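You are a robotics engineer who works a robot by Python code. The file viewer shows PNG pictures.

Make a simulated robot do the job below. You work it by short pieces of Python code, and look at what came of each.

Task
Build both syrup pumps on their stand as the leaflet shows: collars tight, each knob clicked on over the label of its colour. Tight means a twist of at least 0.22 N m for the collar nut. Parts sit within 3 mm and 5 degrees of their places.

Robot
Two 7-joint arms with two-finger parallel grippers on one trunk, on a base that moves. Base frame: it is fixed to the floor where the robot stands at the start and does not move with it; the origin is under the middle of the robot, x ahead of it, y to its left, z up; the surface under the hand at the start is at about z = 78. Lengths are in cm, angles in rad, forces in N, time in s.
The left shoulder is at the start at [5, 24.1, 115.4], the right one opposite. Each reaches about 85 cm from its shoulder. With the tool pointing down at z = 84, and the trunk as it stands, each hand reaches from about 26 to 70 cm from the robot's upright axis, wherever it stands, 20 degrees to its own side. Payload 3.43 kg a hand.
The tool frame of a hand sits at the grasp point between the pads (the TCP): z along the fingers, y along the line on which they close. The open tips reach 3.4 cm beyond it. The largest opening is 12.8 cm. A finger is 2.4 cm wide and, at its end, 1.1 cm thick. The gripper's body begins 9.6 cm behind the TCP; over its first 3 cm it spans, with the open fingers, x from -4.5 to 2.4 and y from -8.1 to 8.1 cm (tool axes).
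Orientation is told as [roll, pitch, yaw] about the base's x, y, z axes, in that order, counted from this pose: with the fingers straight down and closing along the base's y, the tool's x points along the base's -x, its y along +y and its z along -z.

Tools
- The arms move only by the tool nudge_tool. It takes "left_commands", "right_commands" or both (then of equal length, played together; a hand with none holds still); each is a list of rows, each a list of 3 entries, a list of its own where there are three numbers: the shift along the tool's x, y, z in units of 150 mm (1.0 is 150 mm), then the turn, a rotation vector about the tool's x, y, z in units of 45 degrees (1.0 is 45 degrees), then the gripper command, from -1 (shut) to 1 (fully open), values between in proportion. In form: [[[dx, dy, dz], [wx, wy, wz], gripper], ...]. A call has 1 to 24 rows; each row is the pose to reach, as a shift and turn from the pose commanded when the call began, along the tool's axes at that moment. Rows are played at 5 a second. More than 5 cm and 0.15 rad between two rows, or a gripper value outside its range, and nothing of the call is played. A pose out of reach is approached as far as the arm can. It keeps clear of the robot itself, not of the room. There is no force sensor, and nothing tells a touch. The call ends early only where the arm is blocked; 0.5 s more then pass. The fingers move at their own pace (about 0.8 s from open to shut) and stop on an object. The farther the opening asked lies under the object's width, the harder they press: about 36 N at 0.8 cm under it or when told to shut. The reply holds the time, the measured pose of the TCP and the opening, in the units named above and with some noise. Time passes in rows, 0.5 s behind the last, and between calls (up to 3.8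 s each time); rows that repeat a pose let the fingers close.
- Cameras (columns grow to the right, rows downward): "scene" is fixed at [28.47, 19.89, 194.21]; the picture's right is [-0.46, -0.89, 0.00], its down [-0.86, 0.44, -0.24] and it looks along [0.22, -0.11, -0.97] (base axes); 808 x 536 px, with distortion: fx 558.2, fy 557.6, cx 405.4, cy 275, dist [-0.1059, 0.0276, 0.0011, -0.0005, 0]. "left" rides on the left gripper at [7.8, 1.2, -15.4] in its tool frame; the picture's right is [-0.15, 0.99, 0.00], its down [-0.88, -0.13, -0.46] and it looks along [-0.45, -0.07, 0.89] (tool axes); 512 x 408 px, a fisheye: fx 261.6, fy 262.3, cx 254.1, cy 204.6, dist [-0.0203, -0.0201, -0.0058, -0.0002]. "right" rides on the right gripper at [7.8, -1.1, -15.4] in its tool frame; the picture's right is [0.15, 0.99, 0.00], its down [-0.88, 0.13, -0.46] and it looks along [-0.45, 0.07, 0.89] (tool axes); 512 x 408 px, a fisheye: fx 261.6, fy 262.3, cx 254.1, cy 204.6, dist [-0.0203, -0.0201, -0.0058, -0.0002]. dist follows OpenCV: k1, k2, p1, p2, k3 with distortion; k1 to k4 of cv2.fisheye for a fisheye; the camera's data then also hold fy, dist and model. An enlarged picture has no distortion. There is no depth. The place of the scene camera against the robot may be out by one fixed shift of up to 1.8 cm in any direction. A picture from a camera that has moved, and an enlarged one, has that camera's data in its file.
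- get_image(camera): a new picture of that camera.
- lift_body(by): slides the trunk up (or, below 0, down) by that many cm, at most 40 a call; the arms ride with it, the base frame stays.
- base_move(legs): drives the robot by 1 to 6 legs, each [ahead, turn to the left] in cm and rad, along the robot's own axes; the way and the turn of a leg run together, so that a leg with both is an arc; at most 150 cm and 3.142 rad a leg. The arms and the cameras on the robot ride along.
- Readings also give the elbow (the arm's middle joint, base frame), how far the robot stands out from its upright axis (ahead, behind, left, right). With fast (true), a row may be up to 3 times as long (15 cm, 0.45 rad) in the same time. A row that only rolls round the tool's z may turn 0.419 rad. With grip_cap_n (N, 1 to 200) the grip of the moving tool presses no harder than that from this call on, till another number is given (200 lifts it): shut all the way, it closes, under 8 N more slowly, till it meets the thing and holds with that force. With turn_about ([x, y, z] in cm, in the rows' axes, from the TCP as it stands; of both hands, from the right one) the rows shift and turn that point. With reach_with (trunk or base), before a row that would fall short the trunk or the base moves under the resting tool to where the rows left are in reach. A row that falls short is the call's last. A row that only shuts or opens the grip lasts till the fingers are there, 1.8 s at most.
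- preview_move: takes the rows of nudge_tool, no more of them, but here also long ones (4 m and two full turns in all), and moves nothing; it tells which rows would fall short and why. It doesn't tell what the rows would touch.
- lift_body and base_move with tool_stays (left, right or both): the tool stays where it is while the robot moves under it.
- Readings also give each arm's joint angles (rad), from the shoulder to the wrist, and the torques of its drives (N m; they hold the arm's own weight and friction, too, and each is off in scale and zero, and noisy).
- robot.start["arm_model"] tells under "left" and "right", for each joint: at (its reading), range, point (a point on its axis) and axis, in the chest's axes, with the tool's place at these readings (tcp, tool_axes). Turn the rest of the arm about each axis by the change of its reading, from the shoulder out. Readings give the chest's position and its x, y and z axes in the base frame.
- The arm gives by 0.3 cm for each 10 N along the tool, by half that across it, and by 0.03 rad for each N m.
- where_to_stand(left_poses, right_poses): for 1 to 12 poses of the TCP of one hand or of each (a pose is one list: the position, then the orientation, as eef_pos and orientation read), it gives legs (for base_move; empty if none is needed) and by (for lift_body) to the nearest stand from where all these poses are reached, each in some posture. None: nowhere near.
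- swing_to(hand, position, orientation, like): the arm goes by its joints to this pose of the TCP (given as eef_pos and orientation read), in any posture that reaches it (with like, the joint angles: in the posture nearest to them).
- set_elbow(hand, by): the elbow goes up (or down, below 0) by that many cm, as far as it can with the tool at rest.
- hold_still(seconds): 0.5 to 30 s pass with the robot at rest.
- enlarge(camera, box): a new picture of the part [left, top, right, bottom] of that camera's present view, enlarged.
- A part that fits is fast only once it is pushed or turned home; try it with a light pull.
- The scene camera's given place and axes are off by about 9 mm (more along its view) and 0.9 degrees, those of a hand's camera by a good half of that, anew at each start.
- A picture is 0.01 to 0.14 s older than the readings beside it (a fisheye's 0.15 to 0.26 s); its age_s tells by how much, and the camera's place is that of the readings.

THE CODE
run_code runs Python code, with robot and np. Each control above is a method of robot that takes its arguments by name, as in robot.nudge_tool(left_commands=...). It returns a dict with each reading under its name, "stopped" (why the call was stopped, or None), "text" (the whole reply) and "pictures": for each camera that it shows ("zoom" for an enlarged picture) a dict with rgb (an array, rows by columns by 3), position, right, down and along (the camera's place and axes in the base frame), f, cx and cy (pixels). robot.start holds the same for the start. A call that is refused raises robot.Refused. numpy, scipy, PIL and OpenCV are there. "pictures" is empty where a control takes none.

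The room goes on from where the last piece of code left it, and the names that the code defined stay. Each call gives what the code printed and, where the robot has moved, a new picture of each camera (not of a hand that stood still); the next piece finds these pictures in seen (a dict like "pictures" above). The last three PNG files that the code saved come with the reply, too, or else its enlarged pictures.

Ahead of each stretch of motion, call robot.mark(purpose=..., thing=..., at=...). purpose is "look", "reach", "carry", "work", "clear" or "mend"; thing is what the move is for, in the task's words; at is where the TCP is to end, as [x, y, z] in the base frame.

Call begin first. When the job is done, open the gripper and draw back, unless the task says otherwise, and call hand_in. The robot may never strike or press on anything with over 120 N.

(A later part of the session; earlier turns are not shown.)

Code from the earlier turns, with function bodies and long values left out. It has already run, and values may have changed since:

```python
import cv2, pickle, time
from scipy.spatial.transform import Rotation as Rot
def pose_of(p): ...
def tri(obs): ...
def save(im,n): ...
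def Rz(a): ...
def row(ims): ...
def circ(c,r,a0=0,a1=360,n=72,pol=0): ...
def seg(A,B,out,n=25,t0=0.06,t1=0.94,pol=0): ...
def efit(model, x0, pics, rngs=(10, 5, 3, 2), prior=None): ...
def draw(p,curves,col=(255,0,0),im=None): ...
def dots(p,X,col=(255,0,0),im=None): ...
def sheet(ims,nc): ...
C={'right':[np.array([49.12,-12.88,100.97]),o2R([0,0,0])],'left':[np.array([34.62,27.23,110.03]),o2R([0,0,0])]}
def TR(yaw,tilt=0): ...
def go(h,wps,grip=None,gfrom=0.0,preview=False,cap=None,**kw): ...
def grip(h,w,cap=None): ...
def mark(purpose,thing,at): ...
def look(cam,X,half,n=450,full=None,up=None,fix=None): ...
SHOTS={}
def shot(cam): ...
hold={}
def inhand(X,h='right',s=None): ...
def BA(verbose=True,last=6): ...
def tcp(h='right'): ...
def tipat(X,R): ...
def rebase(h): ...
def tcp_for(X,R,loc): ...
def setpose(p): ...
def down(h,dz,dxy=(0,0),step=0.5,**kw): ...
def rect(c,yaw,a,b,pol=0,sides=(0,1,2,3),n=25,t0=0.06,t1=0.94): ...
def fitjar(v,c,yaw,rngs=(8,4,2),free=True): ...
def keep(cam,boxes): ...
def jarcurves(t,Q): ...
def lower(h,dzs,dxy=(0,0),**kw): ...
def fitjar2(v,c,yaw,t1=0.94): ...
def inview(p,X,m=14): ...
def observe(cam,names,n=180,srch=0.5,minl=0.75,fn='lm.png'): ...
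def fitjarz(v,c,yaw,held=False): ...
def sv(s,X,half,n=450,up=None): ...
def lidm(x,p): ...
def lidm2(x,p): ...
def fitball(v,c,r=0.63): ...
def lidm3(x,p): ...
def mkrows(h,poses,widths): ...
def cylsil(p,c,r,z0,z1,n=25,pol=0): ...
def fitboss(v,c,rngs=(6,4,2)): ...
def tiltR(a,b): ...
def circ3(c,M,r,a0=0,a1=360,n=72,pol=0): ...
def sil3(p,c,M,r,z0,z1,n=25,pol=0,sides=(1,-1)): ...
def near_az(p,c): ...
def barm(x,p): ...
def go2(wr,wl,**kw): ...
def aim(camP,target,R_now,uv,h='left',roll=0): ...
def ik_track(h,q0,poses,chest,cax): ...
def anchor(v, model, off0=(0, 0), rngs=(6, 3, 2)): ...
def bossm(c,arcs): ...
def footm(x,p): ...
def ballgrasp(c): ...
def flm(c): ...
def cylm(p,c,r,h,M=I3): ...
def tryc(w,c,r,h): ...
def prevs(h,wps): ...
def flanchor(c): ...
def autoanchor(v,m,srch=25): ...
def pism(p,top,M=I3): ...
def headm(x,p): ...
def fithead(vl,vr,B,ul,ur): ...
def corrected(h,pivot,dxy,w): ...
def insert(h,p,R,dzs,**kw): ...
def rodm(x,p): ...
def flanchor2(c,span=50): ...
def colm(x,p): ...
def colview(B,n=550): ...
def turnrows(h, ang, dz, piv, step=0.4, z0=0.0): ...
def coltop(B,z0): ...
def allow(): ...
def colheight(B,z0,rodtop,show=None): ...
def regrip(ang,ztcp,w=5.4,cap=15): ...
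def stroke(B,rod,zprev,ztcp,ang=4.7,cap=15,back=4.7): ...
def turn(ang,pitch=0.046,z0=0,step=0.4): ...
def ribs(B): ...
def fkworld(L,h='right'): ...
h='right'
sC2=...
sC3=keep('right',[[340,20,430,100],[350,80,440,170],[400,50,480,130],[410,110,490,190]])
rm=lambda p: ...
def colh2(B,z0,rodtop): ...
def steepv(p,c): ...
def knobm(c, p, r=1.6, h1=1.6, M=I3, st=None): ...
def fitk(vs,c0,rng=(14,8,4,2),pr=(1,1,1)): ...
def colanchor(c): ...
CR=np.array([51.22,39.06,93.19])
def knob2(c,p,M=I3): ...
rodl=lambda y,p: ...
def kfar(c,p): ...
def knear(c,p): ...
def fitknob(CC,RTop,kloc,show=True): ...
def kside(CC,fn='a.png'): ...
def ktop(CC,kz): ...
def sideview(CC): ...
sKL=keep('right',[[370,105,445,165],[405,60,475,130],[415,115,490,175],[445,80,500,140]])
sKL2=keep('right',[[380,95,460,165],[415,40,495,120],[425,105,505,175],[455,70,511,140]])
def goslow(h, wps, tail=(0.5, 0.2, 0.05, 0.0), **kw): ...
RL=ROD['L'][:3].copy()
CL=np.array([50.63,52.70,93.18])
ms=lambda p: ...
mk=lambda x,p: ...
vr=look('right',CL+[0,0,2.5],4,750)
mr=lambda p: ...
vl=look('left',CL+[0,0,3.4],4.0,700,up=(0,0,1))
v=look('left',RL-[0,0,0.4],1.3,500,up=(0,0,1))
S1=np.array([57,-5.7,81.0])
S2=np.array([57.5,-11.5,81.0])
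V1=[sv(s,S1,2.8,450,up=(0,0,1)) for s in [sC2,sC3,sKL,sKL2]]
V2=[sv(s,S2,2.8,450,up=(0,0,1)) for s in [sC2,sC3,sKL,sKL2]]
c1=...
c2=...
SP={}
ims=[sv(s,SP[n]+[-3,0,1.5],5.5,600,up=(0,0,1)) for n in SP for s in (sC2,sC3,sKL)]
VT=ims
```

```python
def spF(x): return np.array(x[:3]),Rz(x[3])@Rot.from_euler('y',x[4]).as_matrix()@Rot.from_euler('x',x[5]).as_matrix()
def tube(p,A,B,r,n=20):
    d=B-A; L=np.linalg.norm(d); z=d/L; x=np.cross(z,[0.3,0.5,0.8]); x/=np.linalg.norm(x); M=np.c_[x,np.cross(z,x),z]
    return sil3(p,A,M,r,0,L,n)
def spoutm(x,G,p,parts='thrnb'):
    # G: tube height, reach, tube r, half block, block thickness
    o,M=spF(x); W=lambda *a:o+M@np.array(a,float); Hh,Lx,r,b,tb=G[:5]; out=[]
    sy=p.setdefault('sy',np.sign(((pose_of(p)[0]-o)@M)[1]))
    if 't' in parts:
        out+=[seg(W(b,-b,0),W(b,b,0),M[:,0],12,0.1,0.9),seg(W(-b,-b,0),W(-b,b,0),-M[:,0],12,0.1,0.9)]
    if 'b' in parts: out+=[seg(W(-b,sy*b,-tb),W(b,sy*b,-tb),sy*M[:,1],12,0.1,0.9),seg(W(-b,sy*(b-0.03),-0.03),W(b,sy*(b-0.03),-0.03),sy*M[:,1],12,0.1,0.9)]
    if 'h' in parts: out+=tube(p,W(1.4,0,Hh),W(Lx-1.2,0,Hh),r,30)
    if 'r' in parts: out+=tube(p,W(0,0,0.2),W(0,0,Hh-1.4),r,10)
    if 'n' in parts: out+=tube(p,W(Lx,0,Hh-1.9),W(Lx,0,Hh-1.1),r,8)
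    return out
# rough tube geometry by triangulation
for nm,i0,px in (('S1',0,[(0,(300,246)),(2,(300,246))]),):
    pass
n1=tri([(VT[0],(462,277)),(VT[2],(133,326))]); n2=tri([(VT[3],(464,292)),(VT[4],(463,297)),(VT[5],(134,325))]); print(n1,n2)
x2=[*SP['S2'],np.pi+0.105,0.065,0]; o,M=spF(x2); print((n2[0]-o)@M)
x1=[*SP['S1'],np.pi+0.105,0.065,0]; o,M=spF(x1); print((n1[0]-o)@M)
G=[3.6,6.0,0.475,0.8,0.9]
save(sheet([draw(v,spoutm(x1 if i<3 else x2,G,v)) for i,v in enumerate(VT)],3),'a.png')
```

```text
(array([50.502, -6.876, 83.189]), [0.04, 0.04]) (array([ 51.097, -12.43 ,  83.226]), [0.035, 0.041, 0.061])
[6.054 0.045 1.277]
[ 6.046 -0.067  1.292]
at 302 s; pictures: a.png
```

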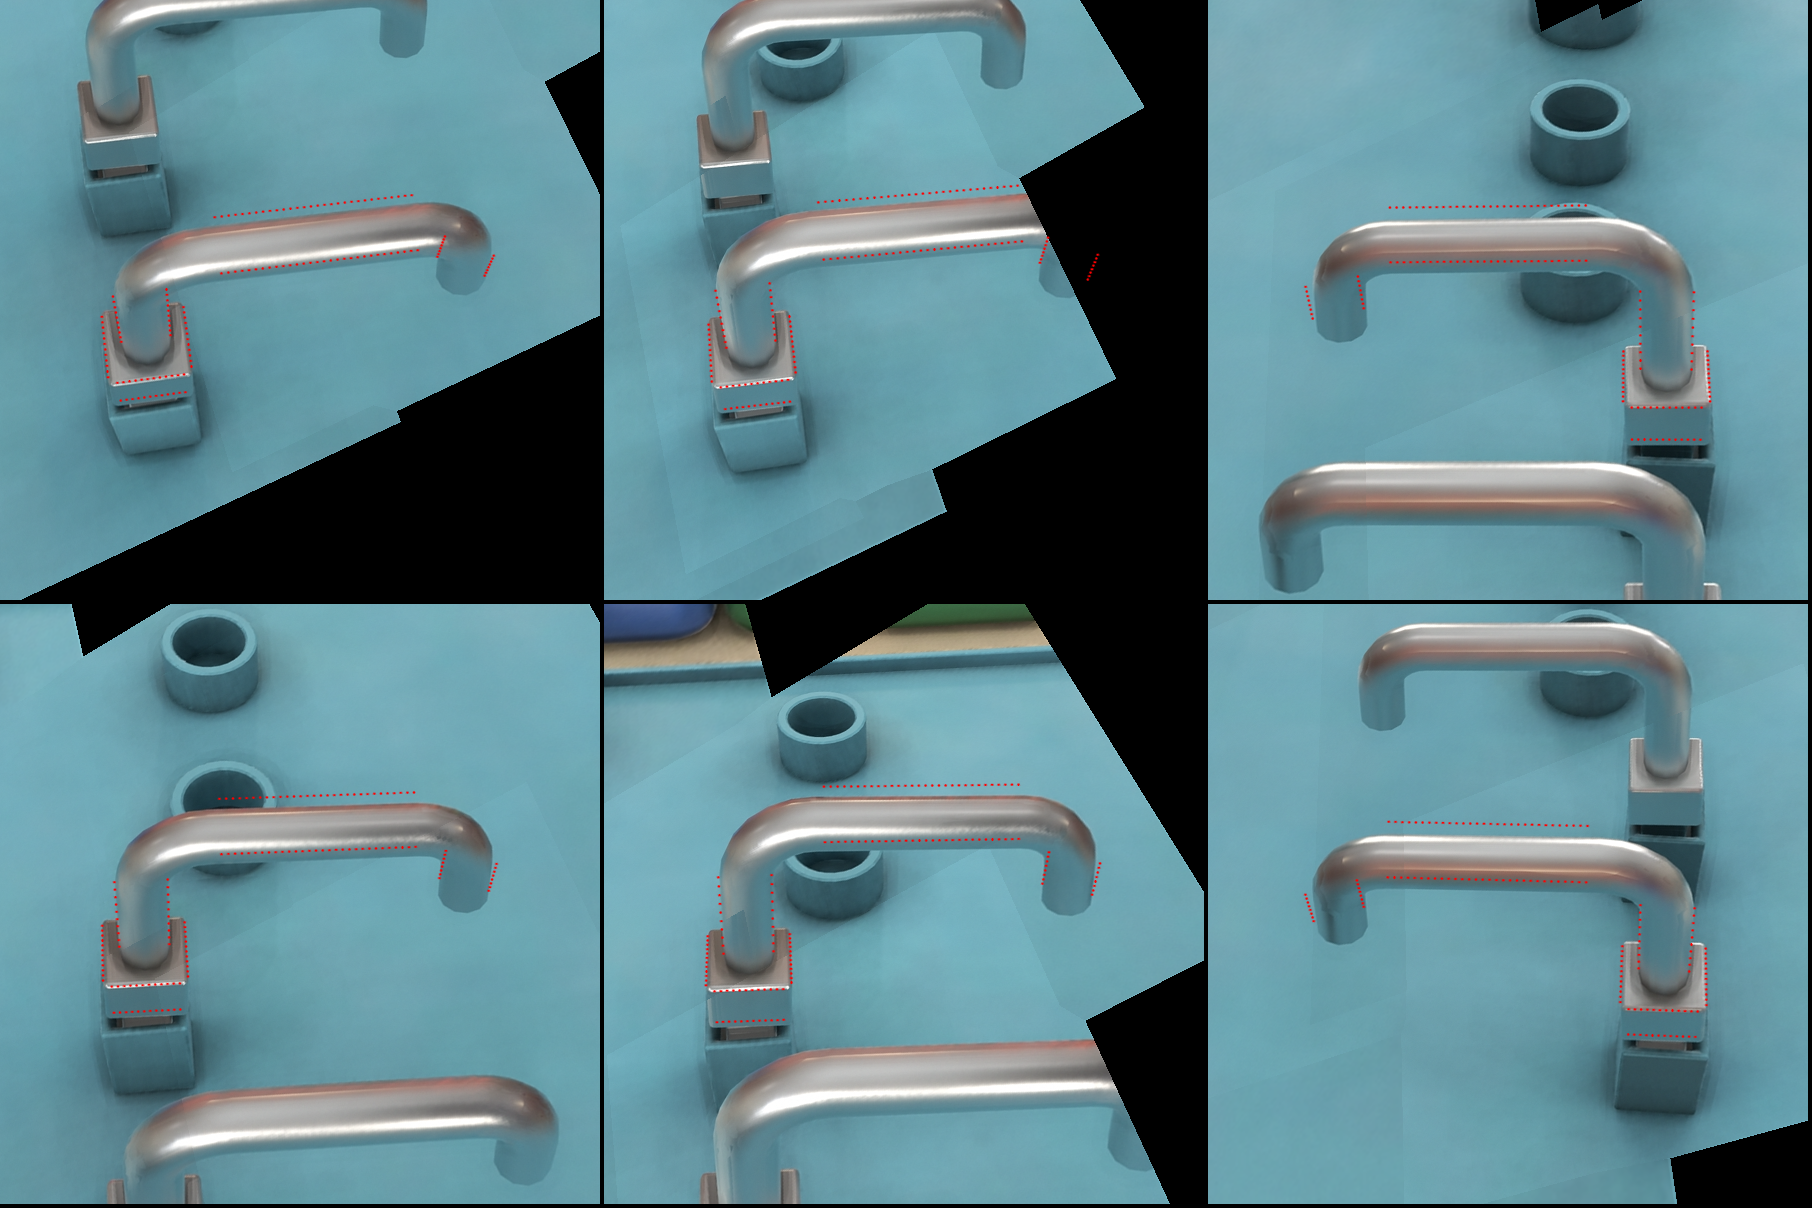

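```python
VA=[sv(s,SP['S1']+[-2.5,0,1.3],4.5,800,up=(0,0,1)) for s in (sC2,sC3,sKL,sKL2)]
VB=[sv(s,SP['S2']+[-2.5,0,1.3],4.5,800,up=(0,0,1)) for s in (sC2,sC3,sKL,sKL2)]
for v in VA: v['w']=0
for v in VB: v['w']=1
def mm(y,p):
    G=[y[12],6.0,y[13],y[14],y[15]]; return spoutm(y[:6] if p['w']==0 else y[6:12],G,p,'thrb')
y,q=efit(mm,x1+x2+[3.25,0.46,0.78,1.0],VA+VB,(8,5,3,2)); print(y.round(3),q)
XS={'S1':y[:6],'S2':y[6:12]}; G=[y[12],6.0,y[13],y[14],y[15]]
save(cv2.resize(sheet([draw(v,mm(y,v)) for v in [VA[0],VA[2],VB[0],VB[2]]],2),None,fx=0.9,fy=0.9),'a.png')
```

```text
[ 56.587  -6.265  82.312   3.25    0.069  -0.002  57.178 -11.746  82.336   3.25    0.069  -0.      3.333   0.473   0.796   1.103] {'inl': 0.55, 'rms': 0.45, 'n': 1019}
at 302 s; pictures: a.png
```

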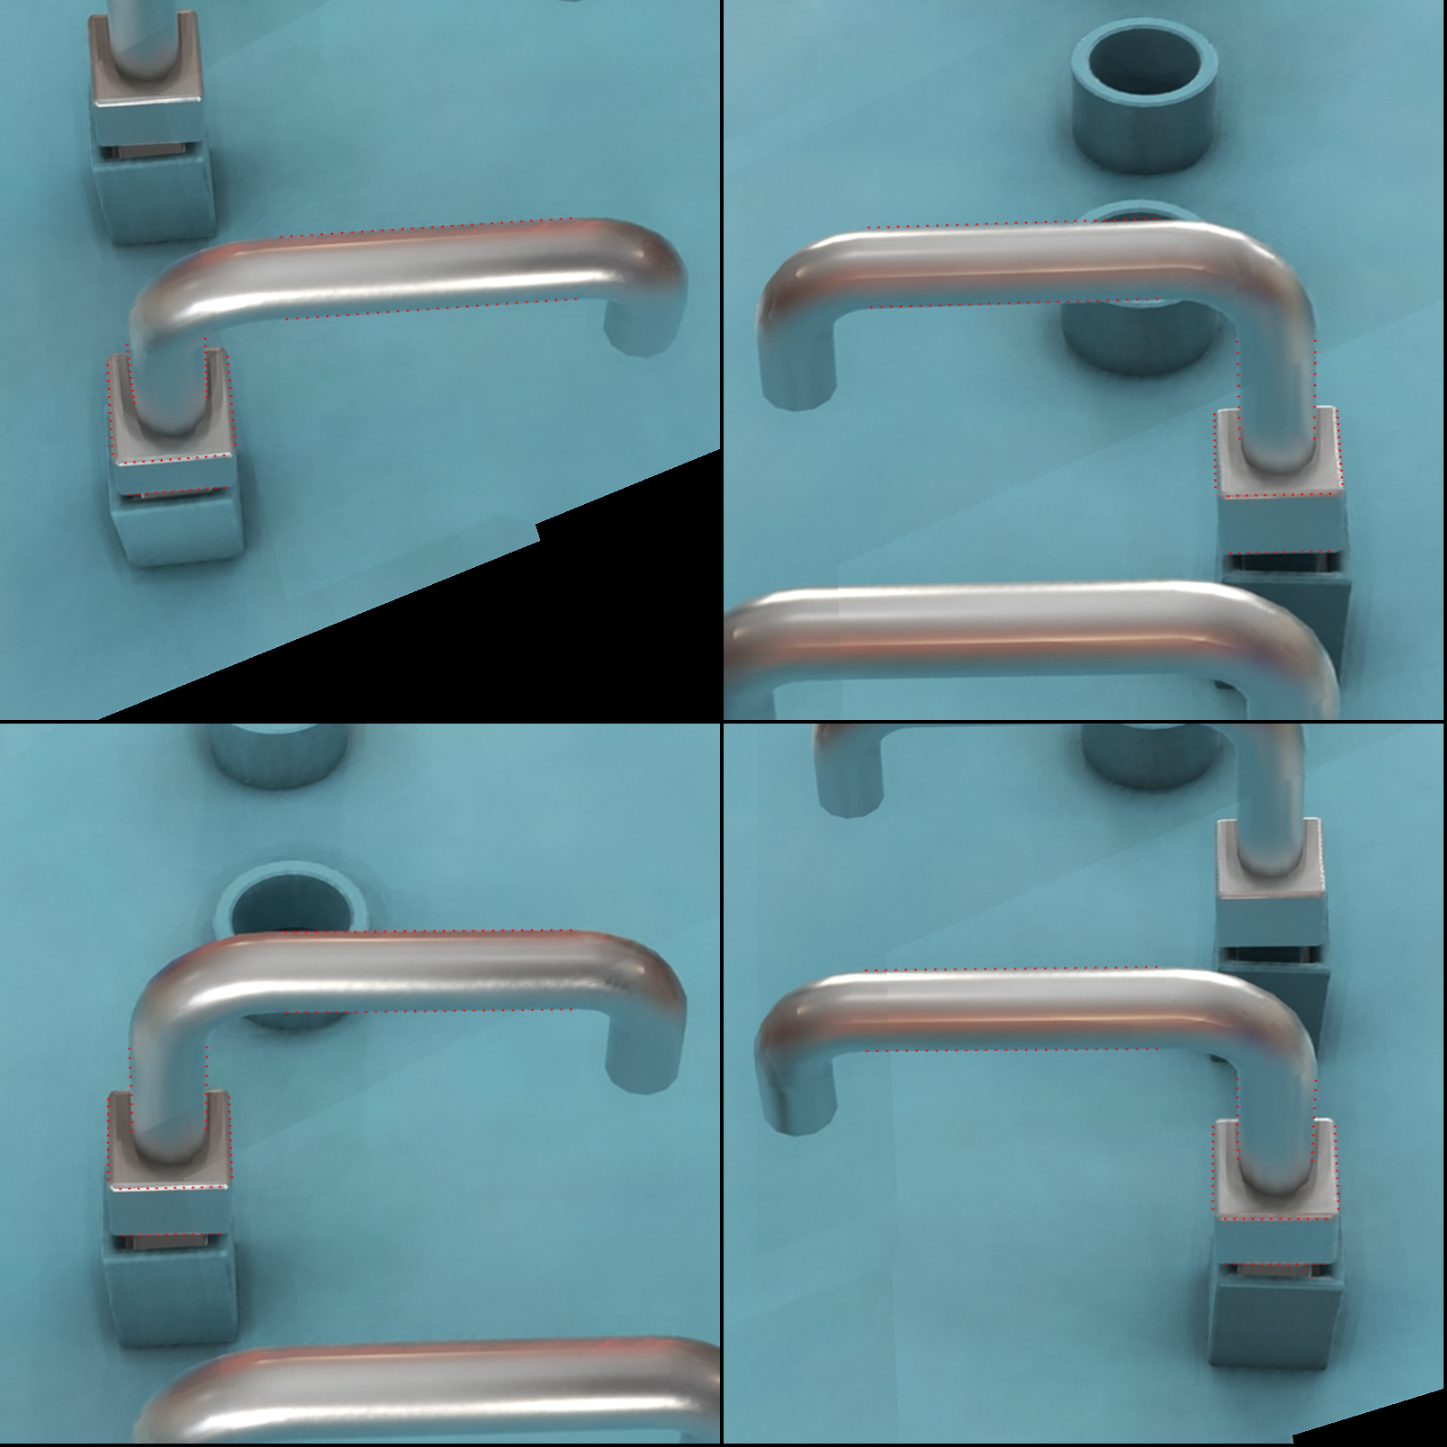

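```python
o2,M2=spF(XS['S2']); RS2=TR(0.108,0.069); print(RS2[:,2],M2[:,2])
g2=o2+M2@[0,0,2.45]+[-0.04,0.02,0.02]
p=C[h][0]-[0,0,2.1]
wps=[(p+[0,0,7],None),((56.5,38,106),TR(0.45)),((57,0,98),TR(0.15,0.05)),(g2+M2[:,2]*8,RS2),(g2,RS2)]
print(prevs(h,wps))
mark('work','blue knob',p)
lower(h,[0.7,1.4,1.9,2.1])
mark('clear','blue knob',p+[0,0,7])
grip(h,4.4)
mark('reach','spout',g2)
go(h,wps,grip=3.0,gfrom=1.5,rad=3.0,endv=0.6)
shot('right'); shot('scene'); shot('left')
ims=observe('right',['h1','h2','r1','r2','sh1','sh2'],fn=None); BA(last=1)
vr=look('right',o2+[-1,0,1],4.0,700); vl=look('left',CL+[0,0,2.6],4.0,700,up=(0,0,1))
save(row([draw(vr,spoutm(XS['S2'],G,vr,'th')),vl['rgb']]),'a.png')
```

```text
[ 0.069  0.007 -0.998] [-0.069 -0.008  0.998]
every row is in reach
t 303.3 right [ 50.82  52.42 100.12] err [ 0.01 -0.14  0.04] [-0.002 -0.004  0.003] w 3.02 stop None 
  q [1.791, -0.122, -1.625, 1.075, 1.798, -1.606, 0.986] tau [11.1, 1.32, 5.22, -0.26, -0.22, 0.14, 0.04] elb [47.88, 22.5, 122.53] chest z 115.61
t 304.1 right [50.79 52.55 99.89] err [-0.02 -0.01 -0.19] [-0.002 -0.004  0.003] w 4.46 stop None 
  q [1.787, -0.12, -1.627, 1.08, 1.796, -1.602, 0.99] tau [12.72, 1.62, 6.9, -0.57, 0.0, 0.06, 0.05] elb [48.08, 22.75, 122.35] chest z 115.59
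t 309.1 right [ 57.09 -11.69  84.91] err [0.12 0.05 0.11] [-0.002 -0.001 -0.001] w 2.97 stop None 
  q [1.655, 1.765, -1.878, 1.869, 1.461, -1.297, 0.358] tau [3.55, -1.52, 7.94, 0.97, -0.08, -0.01, 0.06] elb [28.09, -23.14, 114.75] chest z 115.66
Traceback (most recent call last):
  File "code168", line 13, in <module>
    ims=observe('right',['h1','h2','r1','r2','sh1','sh2'],fn=None); BA(last=1)
                                                                    ~~^^^^^^^^
  File "code25", line 38, in BA
    o=least_squares(res,x0,x_scale='jac',max_nfev=8); o=least_squares(res,o.x,loss='soft_l1',f_scale=2,x_scale='jac',max_nfev=20); x=o.x
  File "code25", line 26, in res
    hp,hR,tp,tR,P,R=un(x); X=x[n0:].reshape(-1,3)
                    ~~^^^
  File "code25", line 23, in un
    P=np.r_[tp+np.einsum('nij,nj->ni',tR,hp[hi]),[G['scene'][0]+x[12:15]]]; R=np.r_[tR@hR[hi],[G['scene'][1]@ex(x[15:18])]]
                                                  ~^^^^^^^^^
TypeError: list indices must be integers or slices, not str
at 309 s; pictures: scene, right, 1060_zoom.png, 1061_zoom.png, 1062_zoom.png
```

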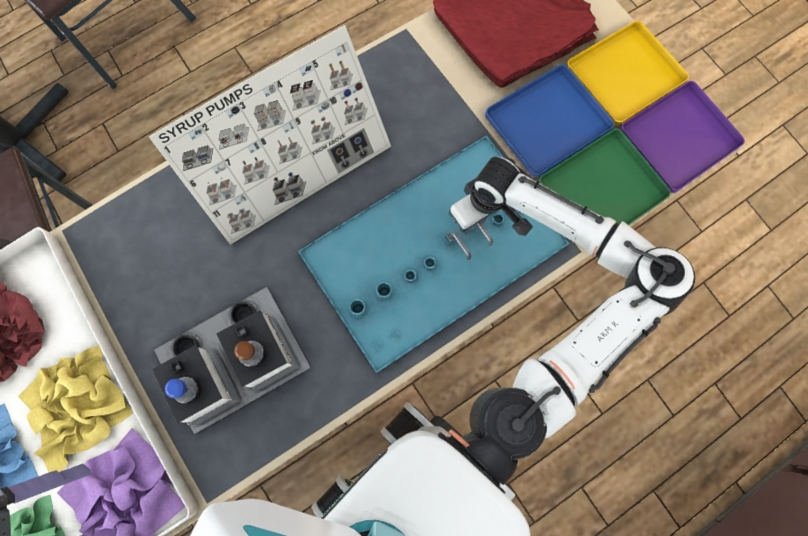

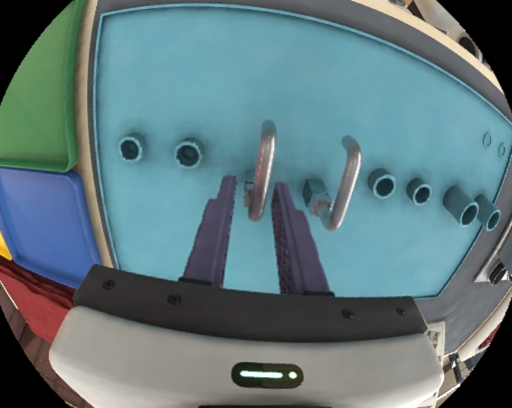

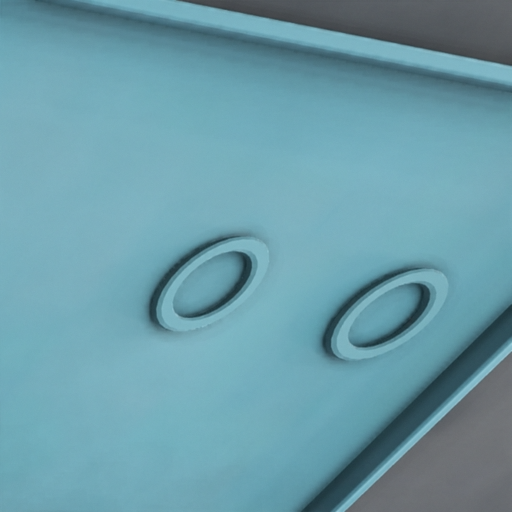

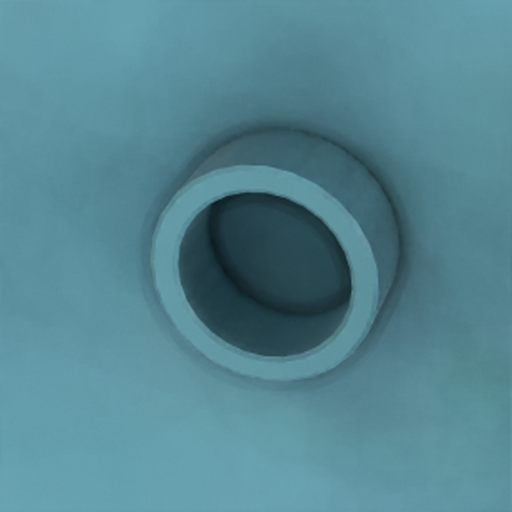

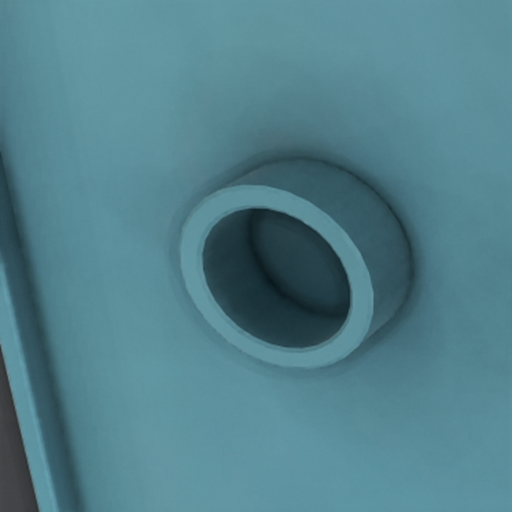

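```python
GS=list(G)
G={'scene':SHOTS[0]['G']}
BA(last=1)
vr=look('right',o2+[-1,0,1],4.0,700); vl=look('left',CL+[0,0,2.6],4.0,700,up=(0,0,1))
print(inhand(o2))
save(row([draw(vr,spoutm(XS['S2'],GS,vr,'th')),vl['rgb']]),'a.png')
```

```text
HE l [ 0.49  -0.206 -0.309 -0.006  0.006  0.002] r [ 1.044 -0.153 -0.436 -0.005 -0.001 -0.001] sd [0.019 0.014 0.043] fing [1.17  3.398 0.064]
off {('left', 1): [0.041, -0.074, -0.033, 0.0], ('right', 1): [-0.01, -0.028, -0.022, 0.001]}
  174 right true-read [-0.148 -0.059 -0.144 -0.     0.     0.002] true-cmd [-0.03 -0.   -0.03]
worst [(101, 'col2', 0.04), (13, 'cup3', 0.04), (6, 'oRFR', 0.08), (13, 'oRFR', 0.08), (101, 'col1', 0.04), (5, 'barB', 0.04)] median 0.015
[-0.065 -0.017  2.441]
at 309 s; pictures: a.png
```

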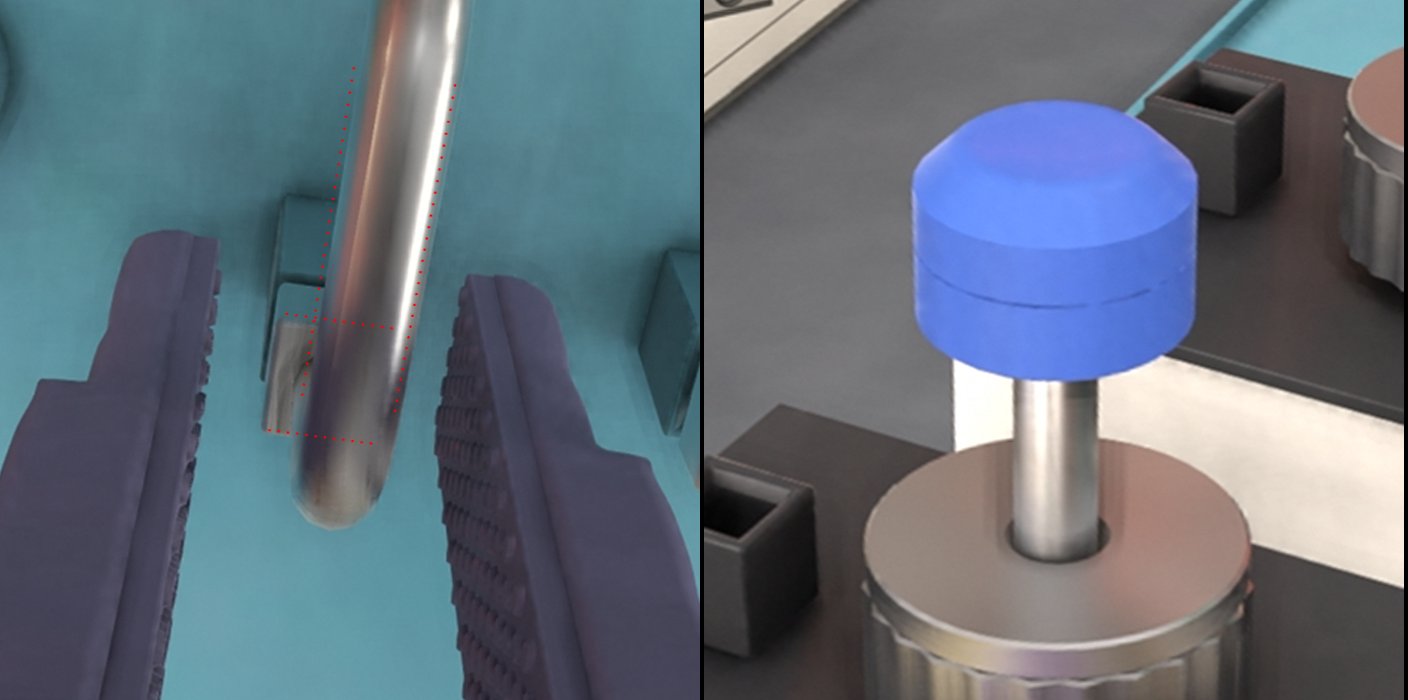

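```python
shot('scene'); shot('left')
SK0={'L':np.array([55.55,52.8,92.1]),'R':np.array([56.1,39.35,92.1])}; VS={}
ims=[]
for k,c in SK0.items():
    a=look('scene',c-[0,0,0.4],2.0,450,up=(0,0,1)); b=look('left',c-[0,0,0.4],2.0,450,up=(0,0,1)); VS[k]=(a,b)
    ims+=[draw(v,rect(c,0.055,0.88,0.88)+rect(c,0.055,0.62,0.62)) for v in (a,b)]
save(row(ims),'a.png')
```

```text
at 309 s; pictures: a.png
```

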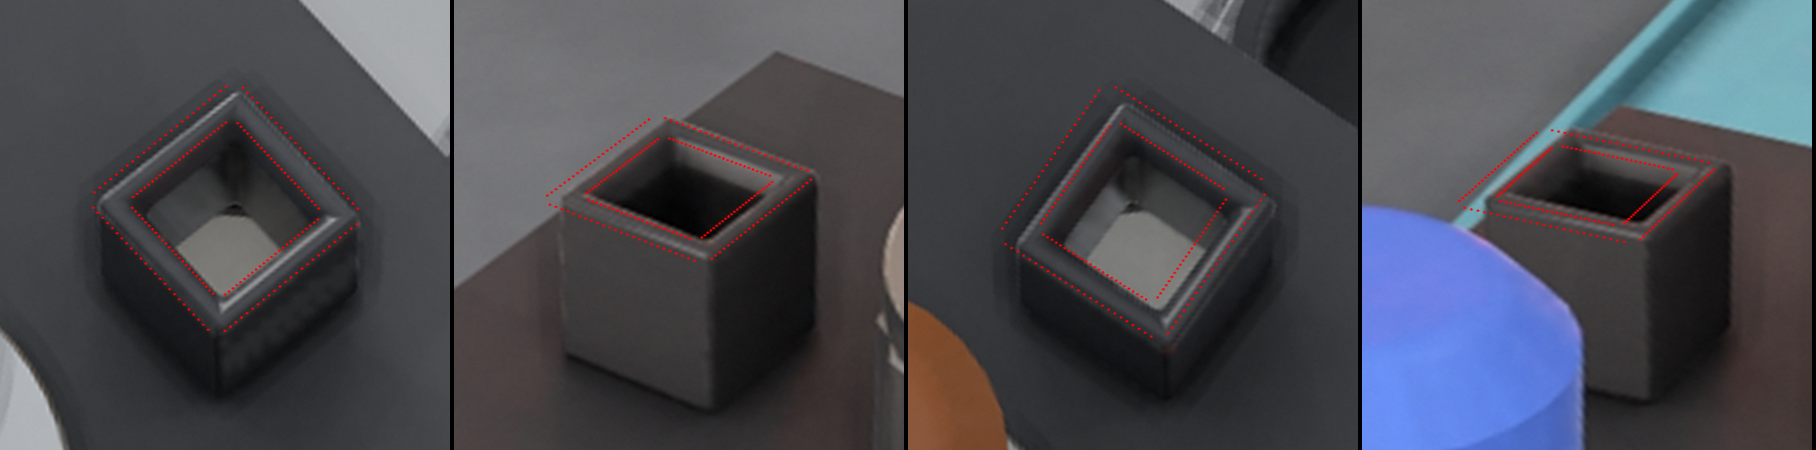

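```python
def sockm(c,yaw,p,a=0.84,b=0.6,H=1.77,inner=True):
    c=np.array(c,float); Q=Rz(yaw); d=p.setdefault('sd',(pose_of(p)[0]-c)@Q); nr=[0 if d[0]>0 else 2,1 if d[1]>0 else 3]; fr=[(i+2)%4 for i in nr]
    out=rect(c-[0,0,0.03],yaw,a,a,sides=fr,n=15,t0=0.15,t1=0.85)+rect(c-[0,0,H],yaw,a,a,sides=nr,n=15,t0=0.15,t1=0.85)
    if inner: out+=rect(c-[0,0,0.02],yaw,b,b,sides=nr,n=15,t0=0.15,t1=0.85)
    sx,sy=np.sign(d[0]),np.sign(d[1])
    for e in ((sx,-sy),(-sx,sy)):
        P=c+Q@np.array([e[0]*(a-0.025),e[1]*(a-0.025),0]); out.append(seg(P-[0,0,0.15],P-[0,0,H-0.1],Q@np.array([e[0],e[1],0])/1.414,12))
    return out
SK={}; ims=[]
for k,c0 in (('L',[55.52,52.76,92.08]),('R',[56.08,39.17,92.08])):
    x,q=efit(lambda x,p:sockm(x[:3],x[3],p,x[4],x[5],x[6]),c0+[0.055,0.84,0.6,1.75],VS[k],(8,5,3,2)); print(k,x.round(3),q); SK[k]=x
    ims+=[draw(v,sockm(x[:3],x[3],v,*x[4:])) for v in VS[k]]
save(row(ims),'a.png')
ims=[]
for k,cc in (('L',CL),('R',CR)):
    v=look('scene',np.array([cc[0]+1.2,cc[1],90.3]),9,900)
    x,q=efit(lambda x,p:rect((x[0],x[1],90.3),x[2],x[3],x[4],n=40),[cc[0]+1.4,cc[1],0.055,5.5,4.7],[v],(25,12,6,3,2)); print(k,x.round(3),q)
    ims.append(draw(v,rect((x[0],x[1],90.3),x[2],x[3],x[4],n=40)))
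save(row(ims),'b.png')
```

```text
L [55.495 52.72  92.085  0.05   0.847  0.599  1.673] {'inl': 0.7, 'rms': 0.42, 'n': 208}
R [56.043 39.163 92.064  0.019  0.881  0.555  1.653] {'inl': 0.68, 'rms': 0.38, 'n': 170}
L [52.183 52.607  0.045  5.716  4.705] {'inl': 1.0, 'rms': 0.27, 'n': 159}
R [52.688 39.109  0.024  5.719  4.699] {'inl': 1.0, 'rms': 0.26, 'n': 160}
at 309 s; pictures: a.png, b.png
```

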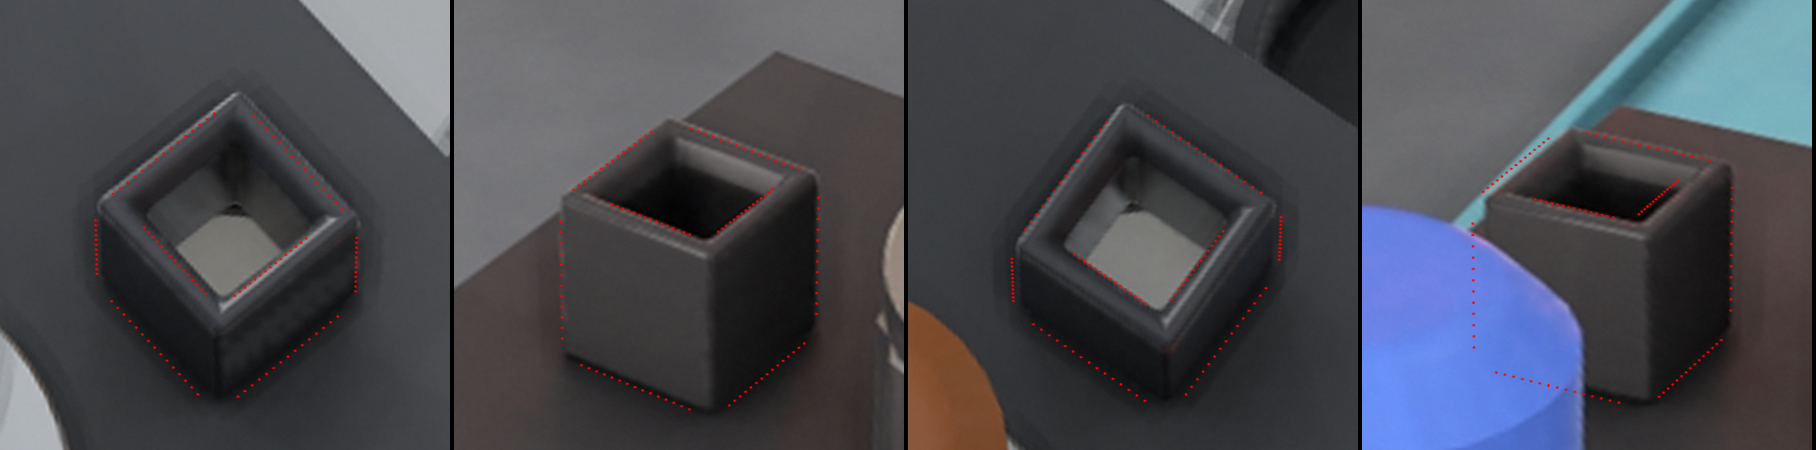

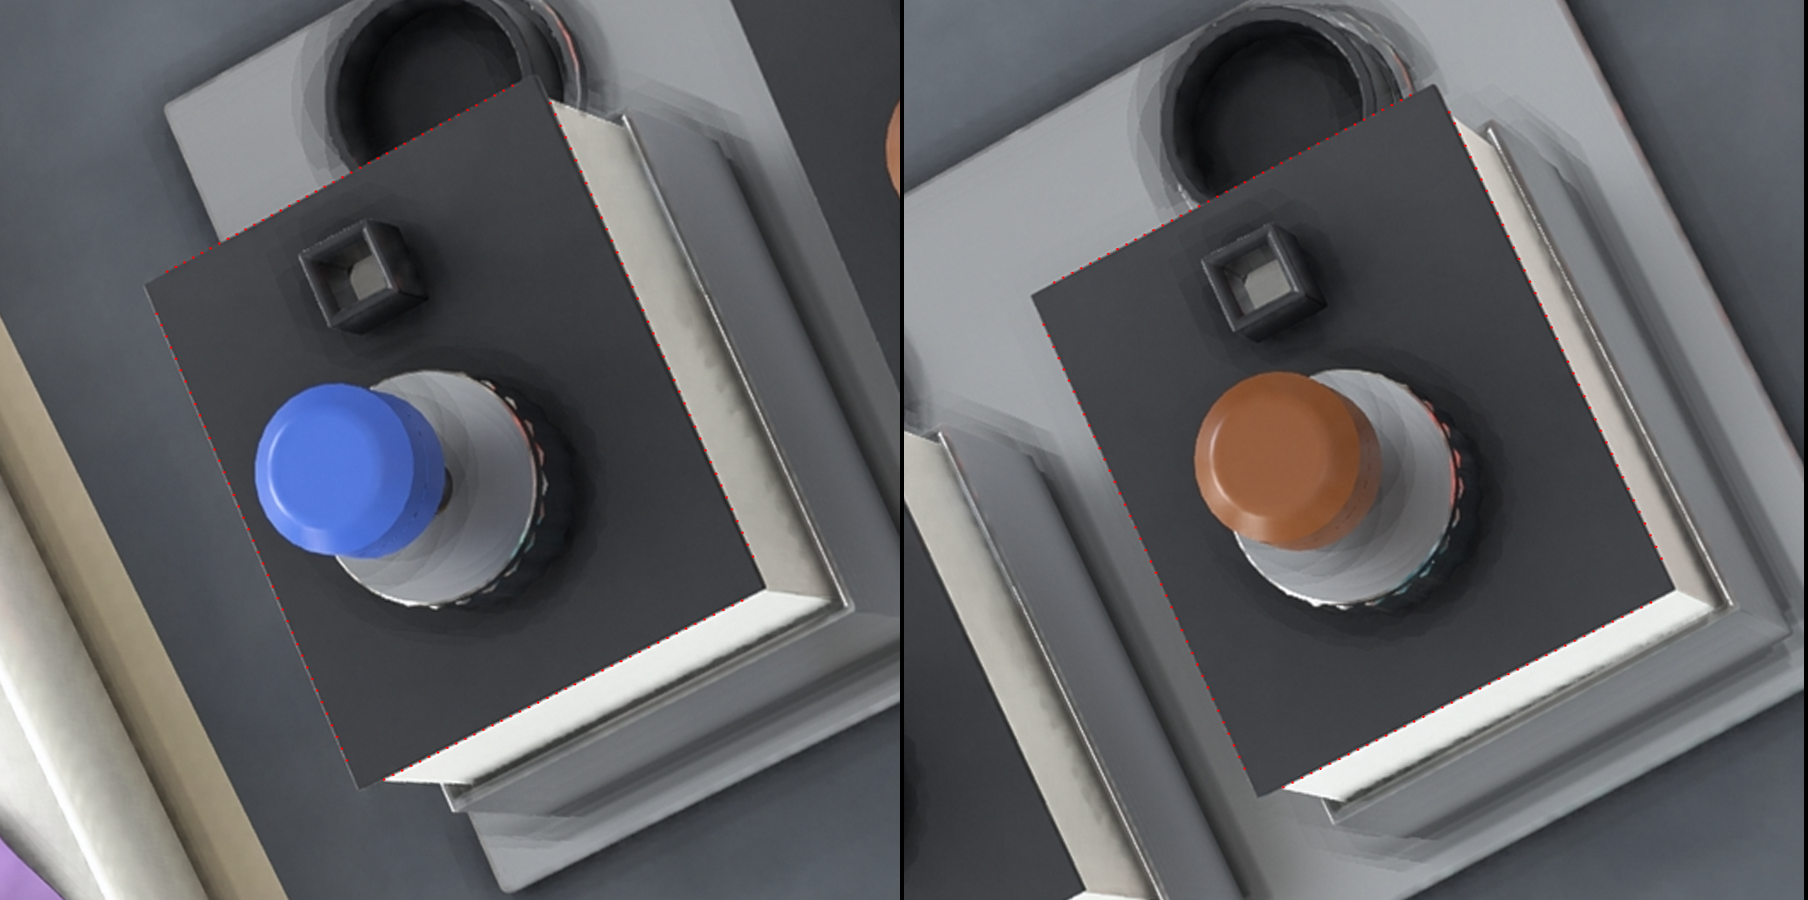

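```python
SKL=np.array([55.50,52.74,92.08]); YL=0.045; SKR=np.array([56.03,39.17,92.07]); YR=0.024
grip(h,0,cap=36)
shot('right'); ims=observe('right',['h1','h2','r1','r2','sh1','sh2'],fn=None); BA(last=1)
vr=look('right',o2+[-1.5,0,1.5],4.5,800)
x,q=efit(lambda x,p:spoutm(x,GS,p,'th'),XS['S2'],[vr],(6,3,2),prior=lambda y:(y-XS['S2'])*[30,30,300,300,1000,1000]); print(x-XS['S2'],q)
o,M=spF(x); t,Q=tcp(); hold['so']=inhand(o); hold['sM']=Q.T@M; print(hold['so'],hold['sM'].round(3))
save(draw(vr,spoutm(x,GS,vr,'th')),'a.png')
```

```text
t 309.9 right [ 57.1  -11.68  84.92] err [0.13 0.06 0.12] [-0.002 -0.001 -0.001] w 1.46 stop None 
  q [1.655, 1.765, -1.878, 1.869, 1.461, -1.297, 0.358] tau [2.99, -0.41, 7.83, 1.34, -0.08, 0.15, 0.07] elb [28.09, -23.14, 114.75] chest z 115.66
HE l [ 0.491 -0.206 -0.312 -0.006  0.006  0.002] r [ 1.046 -0.155 -0.437 -0.005 -0.001 -0.001] sd [0.019 0.014 0.043] fing [1.17  3.398 0.064]
off {('left', 1): [0.041, -0.072, -0.033, 0.0], ('right', 1): [-0.008, -0.025, -0.017, 0.001]}
  179 right true-read [-0.106 -0.005 -0.087  0.001  0.     0.002] true-cmd [0.02 0.06 0.03]
worst [(101, 'col2', 0.04), (13, 'cup3', 0.04), (6, 'oRFR', 0.08), (13, 'oRFR', 0.08), (5, 'barB', 0.04), (101, 'col1', 0.04)] median 0.015
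[ 0.053 -0.018  0.    -0.007 -0.    -0.   ] {'inl': 0.74, 'rms': 0.31, 'n': 53}
[-0.053 -0.102  2.507] [[ 1.     0.007 -0.001]
 [ 0.007 -1.    -0.001]
 [-0.001  0.001 -1.   ]]
at 310 s; pictures: scene, right, a.png
```

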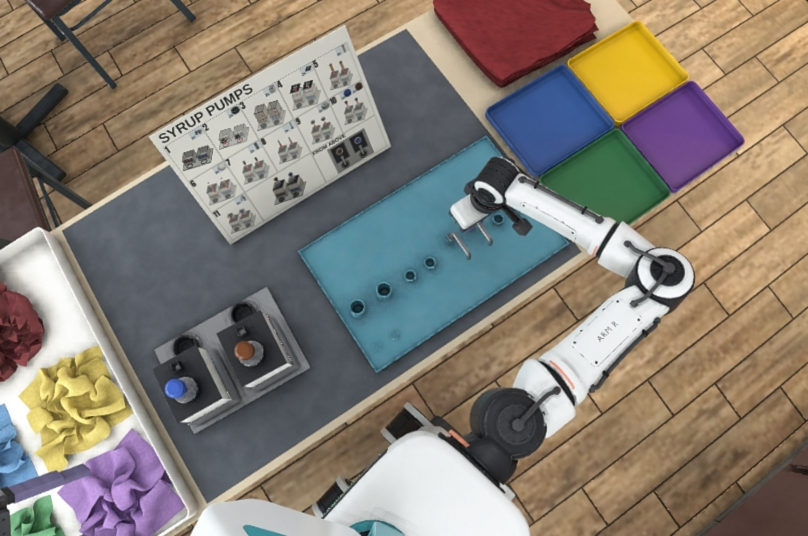

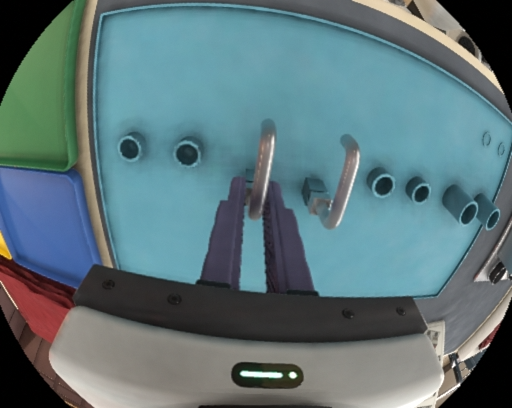

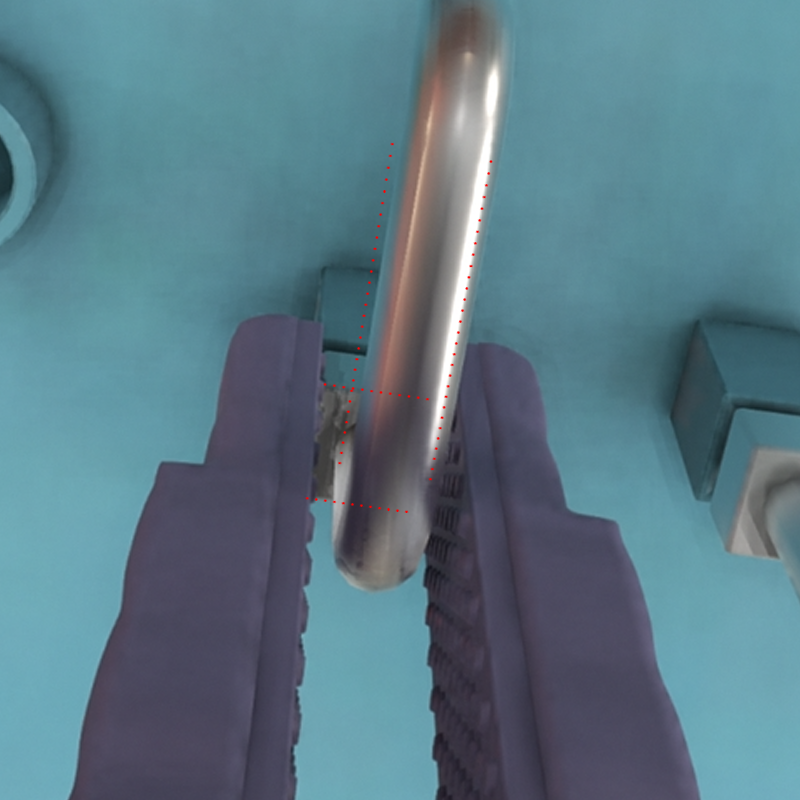

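```python
hold['so']=np.array([-0.06,0.0,2.48]); hold['sM']=np.diag([1.,-1,-1])
RSL=TR(np.pi+YL); p=C[h][0].copy()
tgt=tcp_for(SKL+[0.03,0.0,1.1+2.8+0.5],RSL,hold['so']); print(tgt)
wps=[(p+M2[:,2]*4.5,None),(p+[-0.5,0,11],TR(0.45,0.03)),((58,15,104),TR(1.6)),((58,40,106),TR(2.7)),(tgt+[0.3,0,5.5],RSL),(tgt,RSL)]
print(prevs(h,wps[:4]))
mark('carry','spout',tgt-[0,0,3.3])
goslow(h,wps,rad=3.0,w=0.148,startv=0.8)
shot('right'); shot('left'); shot('scene')
vl=look('left',SKL+[0.5,0,3.0],4.8,800,up=(0,0,1)); vr=look('right',SKL+[0,0,1.8],3,600); vs_=look('scene',SKL+[0,0,2],3.5,600,up=(0,0,1))
save(row([vl['rgb'],vr['rgb'],vs_['rgb']]),'a.png')
```

```text
[55.59  52.743 98.96 ]
every row is in reach
t 315.3 right [ 55.79  52.79 101.65] err [ 0.08  0.05 -0.12] [0.    0.    0.001] w 1.46 stop None 
  q [1.751, -0.178, -1.543, 0.81, 1.703, -1.691, -1.847] tau [14.11, 0.75, 6.18, -0.06, 0.02, -0.04, 0.03] elb [46.76, 24.59, 121.46] chest z 115.94
t 317.2 right [55.71 52.75 98.73] err [ 0.12  0.01 -0.23] [-0.002 -0.     0.001] w 1.46 stop None 
  q [1.698, -0.161, -1.557, 0.862, 1.672, -1.649, -1.817] tau [13.97, 0.44, 6.75, -0.17, 0.03, -0.03, -0.02] elb [47.62, 23.68, 120.01] chest z 115.94
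at 317 s; pictures: scene, right
```

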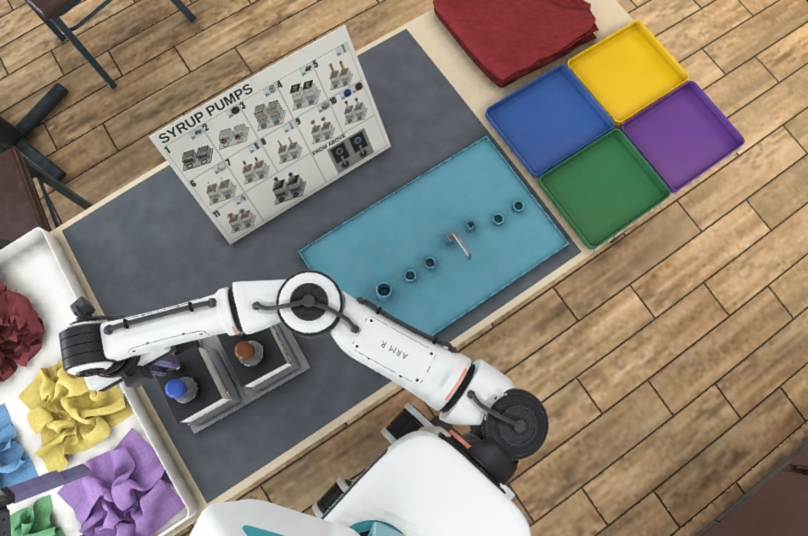

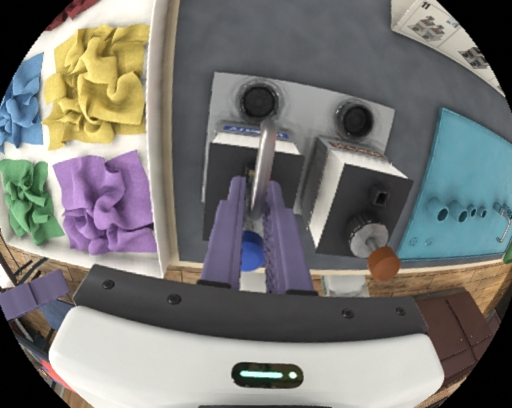

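```python
save(vl['rgb'],'a.png'); save(row([vr['rgb'],vs_['rgb']]),'b.png')
```

```text
at 317 s; pictures: a.png, b.png
```

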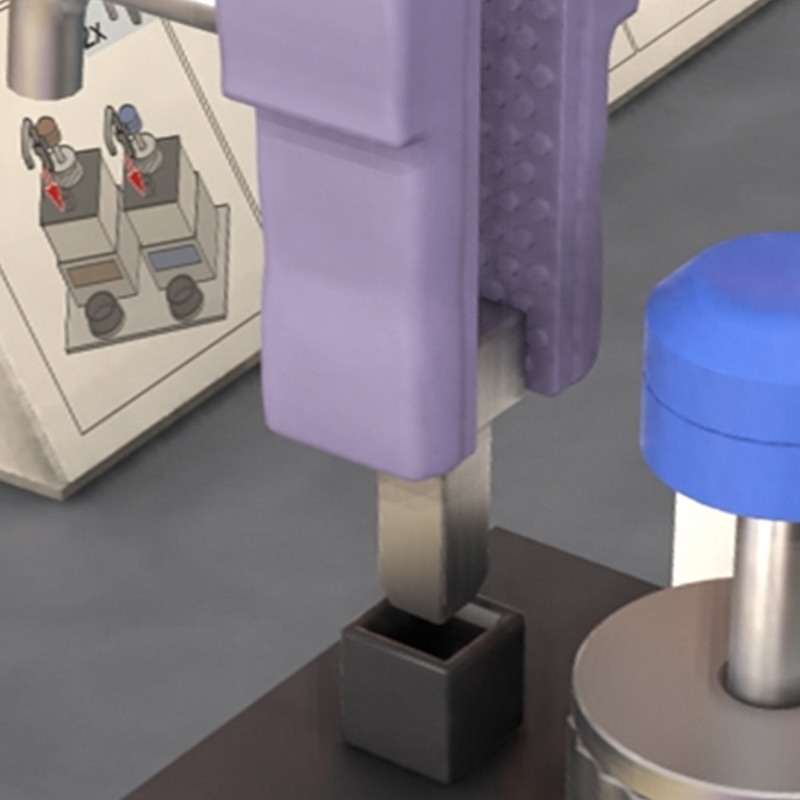

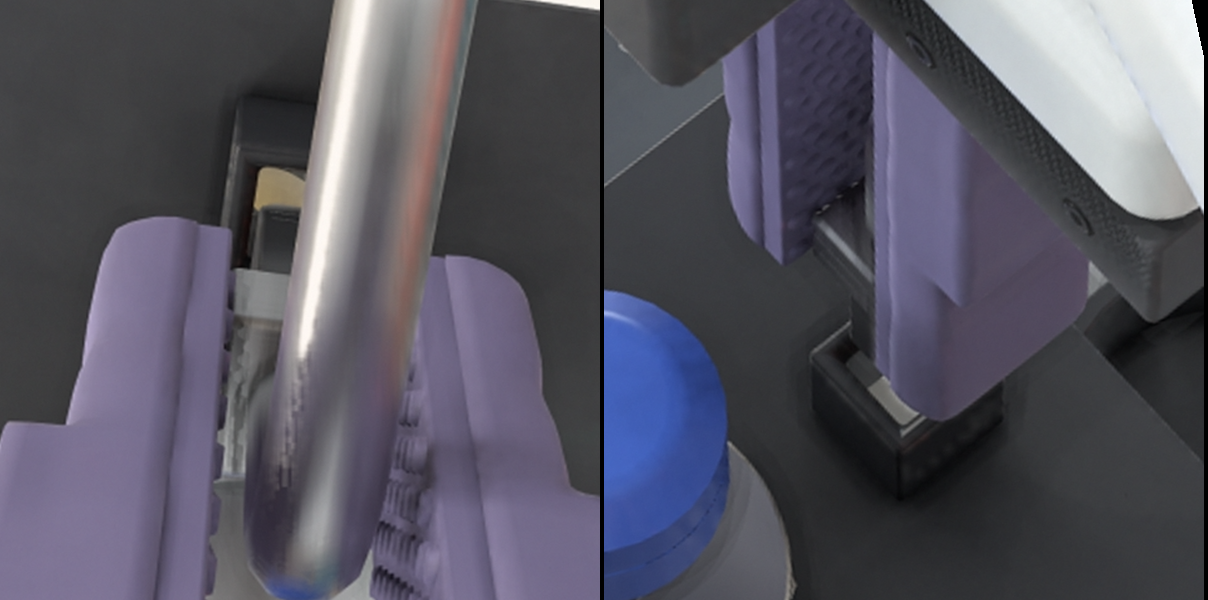

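```python
def pegm(c,yaw,p,b=0.52,z0=0.5,z1=1.8,sides=(0,1)):
    # c: centre of the peg's tip; its two outline edges
    Q=Rz(yaw); d=(pose_of(p)[0]-np.array(c))@Q; sx,sy=np.sign(d[0]),np.sign(d[1]); out=[]
    for i,e in enumerate(((sx,-sy),(-sx,sy))):
        if i in sides:
            P=np.array(c)+Q@np.array([e[0]*(b-0.015),e[1]*(b-0.015),0]); out.append(seg(P+[0,0,z0],P+[0,0,z1],Q@np.array([e[0],e[1],0])/1.414,20))
    return out
def pegcheck(S,Y,ztip):
    shot('left'); shot('scene')
    vl=look('left',S+[0,0,0.8],2.8,650,up=(0,0,1)); vs_=look('scene',S+[0,0,1],2.8,650,up=(0,0,1))
    print(autoanchor(vl,lambda p:sockm(S,Y,p,0.84,0.6,1.7,False)[2:],15),autoanchor(vs_,lambda p:sockm(S,Y,p,0.84,0.6,1.7,False)[2:],15))
    u=pose_of(vl)[1][:,0].copy(); u[2]=0; u/=np.linalg.norm(u); c=np.array([S[0],S[1],ztip])
    y,q=efit(lambda y,p:pegm(c+u*y[0],Y,p,y[1],0.5,1.5),[0,0.52],[vl],(10,5,3)); print('along',u,y,q)
    save(row([draw(vl,pegm(c+u*y[0],Y,vl,y[1])+sockm(S,Y,vl,0.84,0.6,1.7,False)),draw(vs_,pegm(c,Y,vs_,y[1])+sockm(S,Y,vs_,0.84,0.6,1.7,False))]),'a.png'); return u,y
u,y=pegcheck(SKL,YL,92.7)
```

```text
(array([  1.6, -11.4]), 0.77) (array([ 3.7, -2.2]), 0.63)
along [-0.787 -0.616  0.   ] [0.001 0.496] {'inl': 0.78, 'rms': 0.54, 'n': 40}
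at 317 s; pictures: a.png
```

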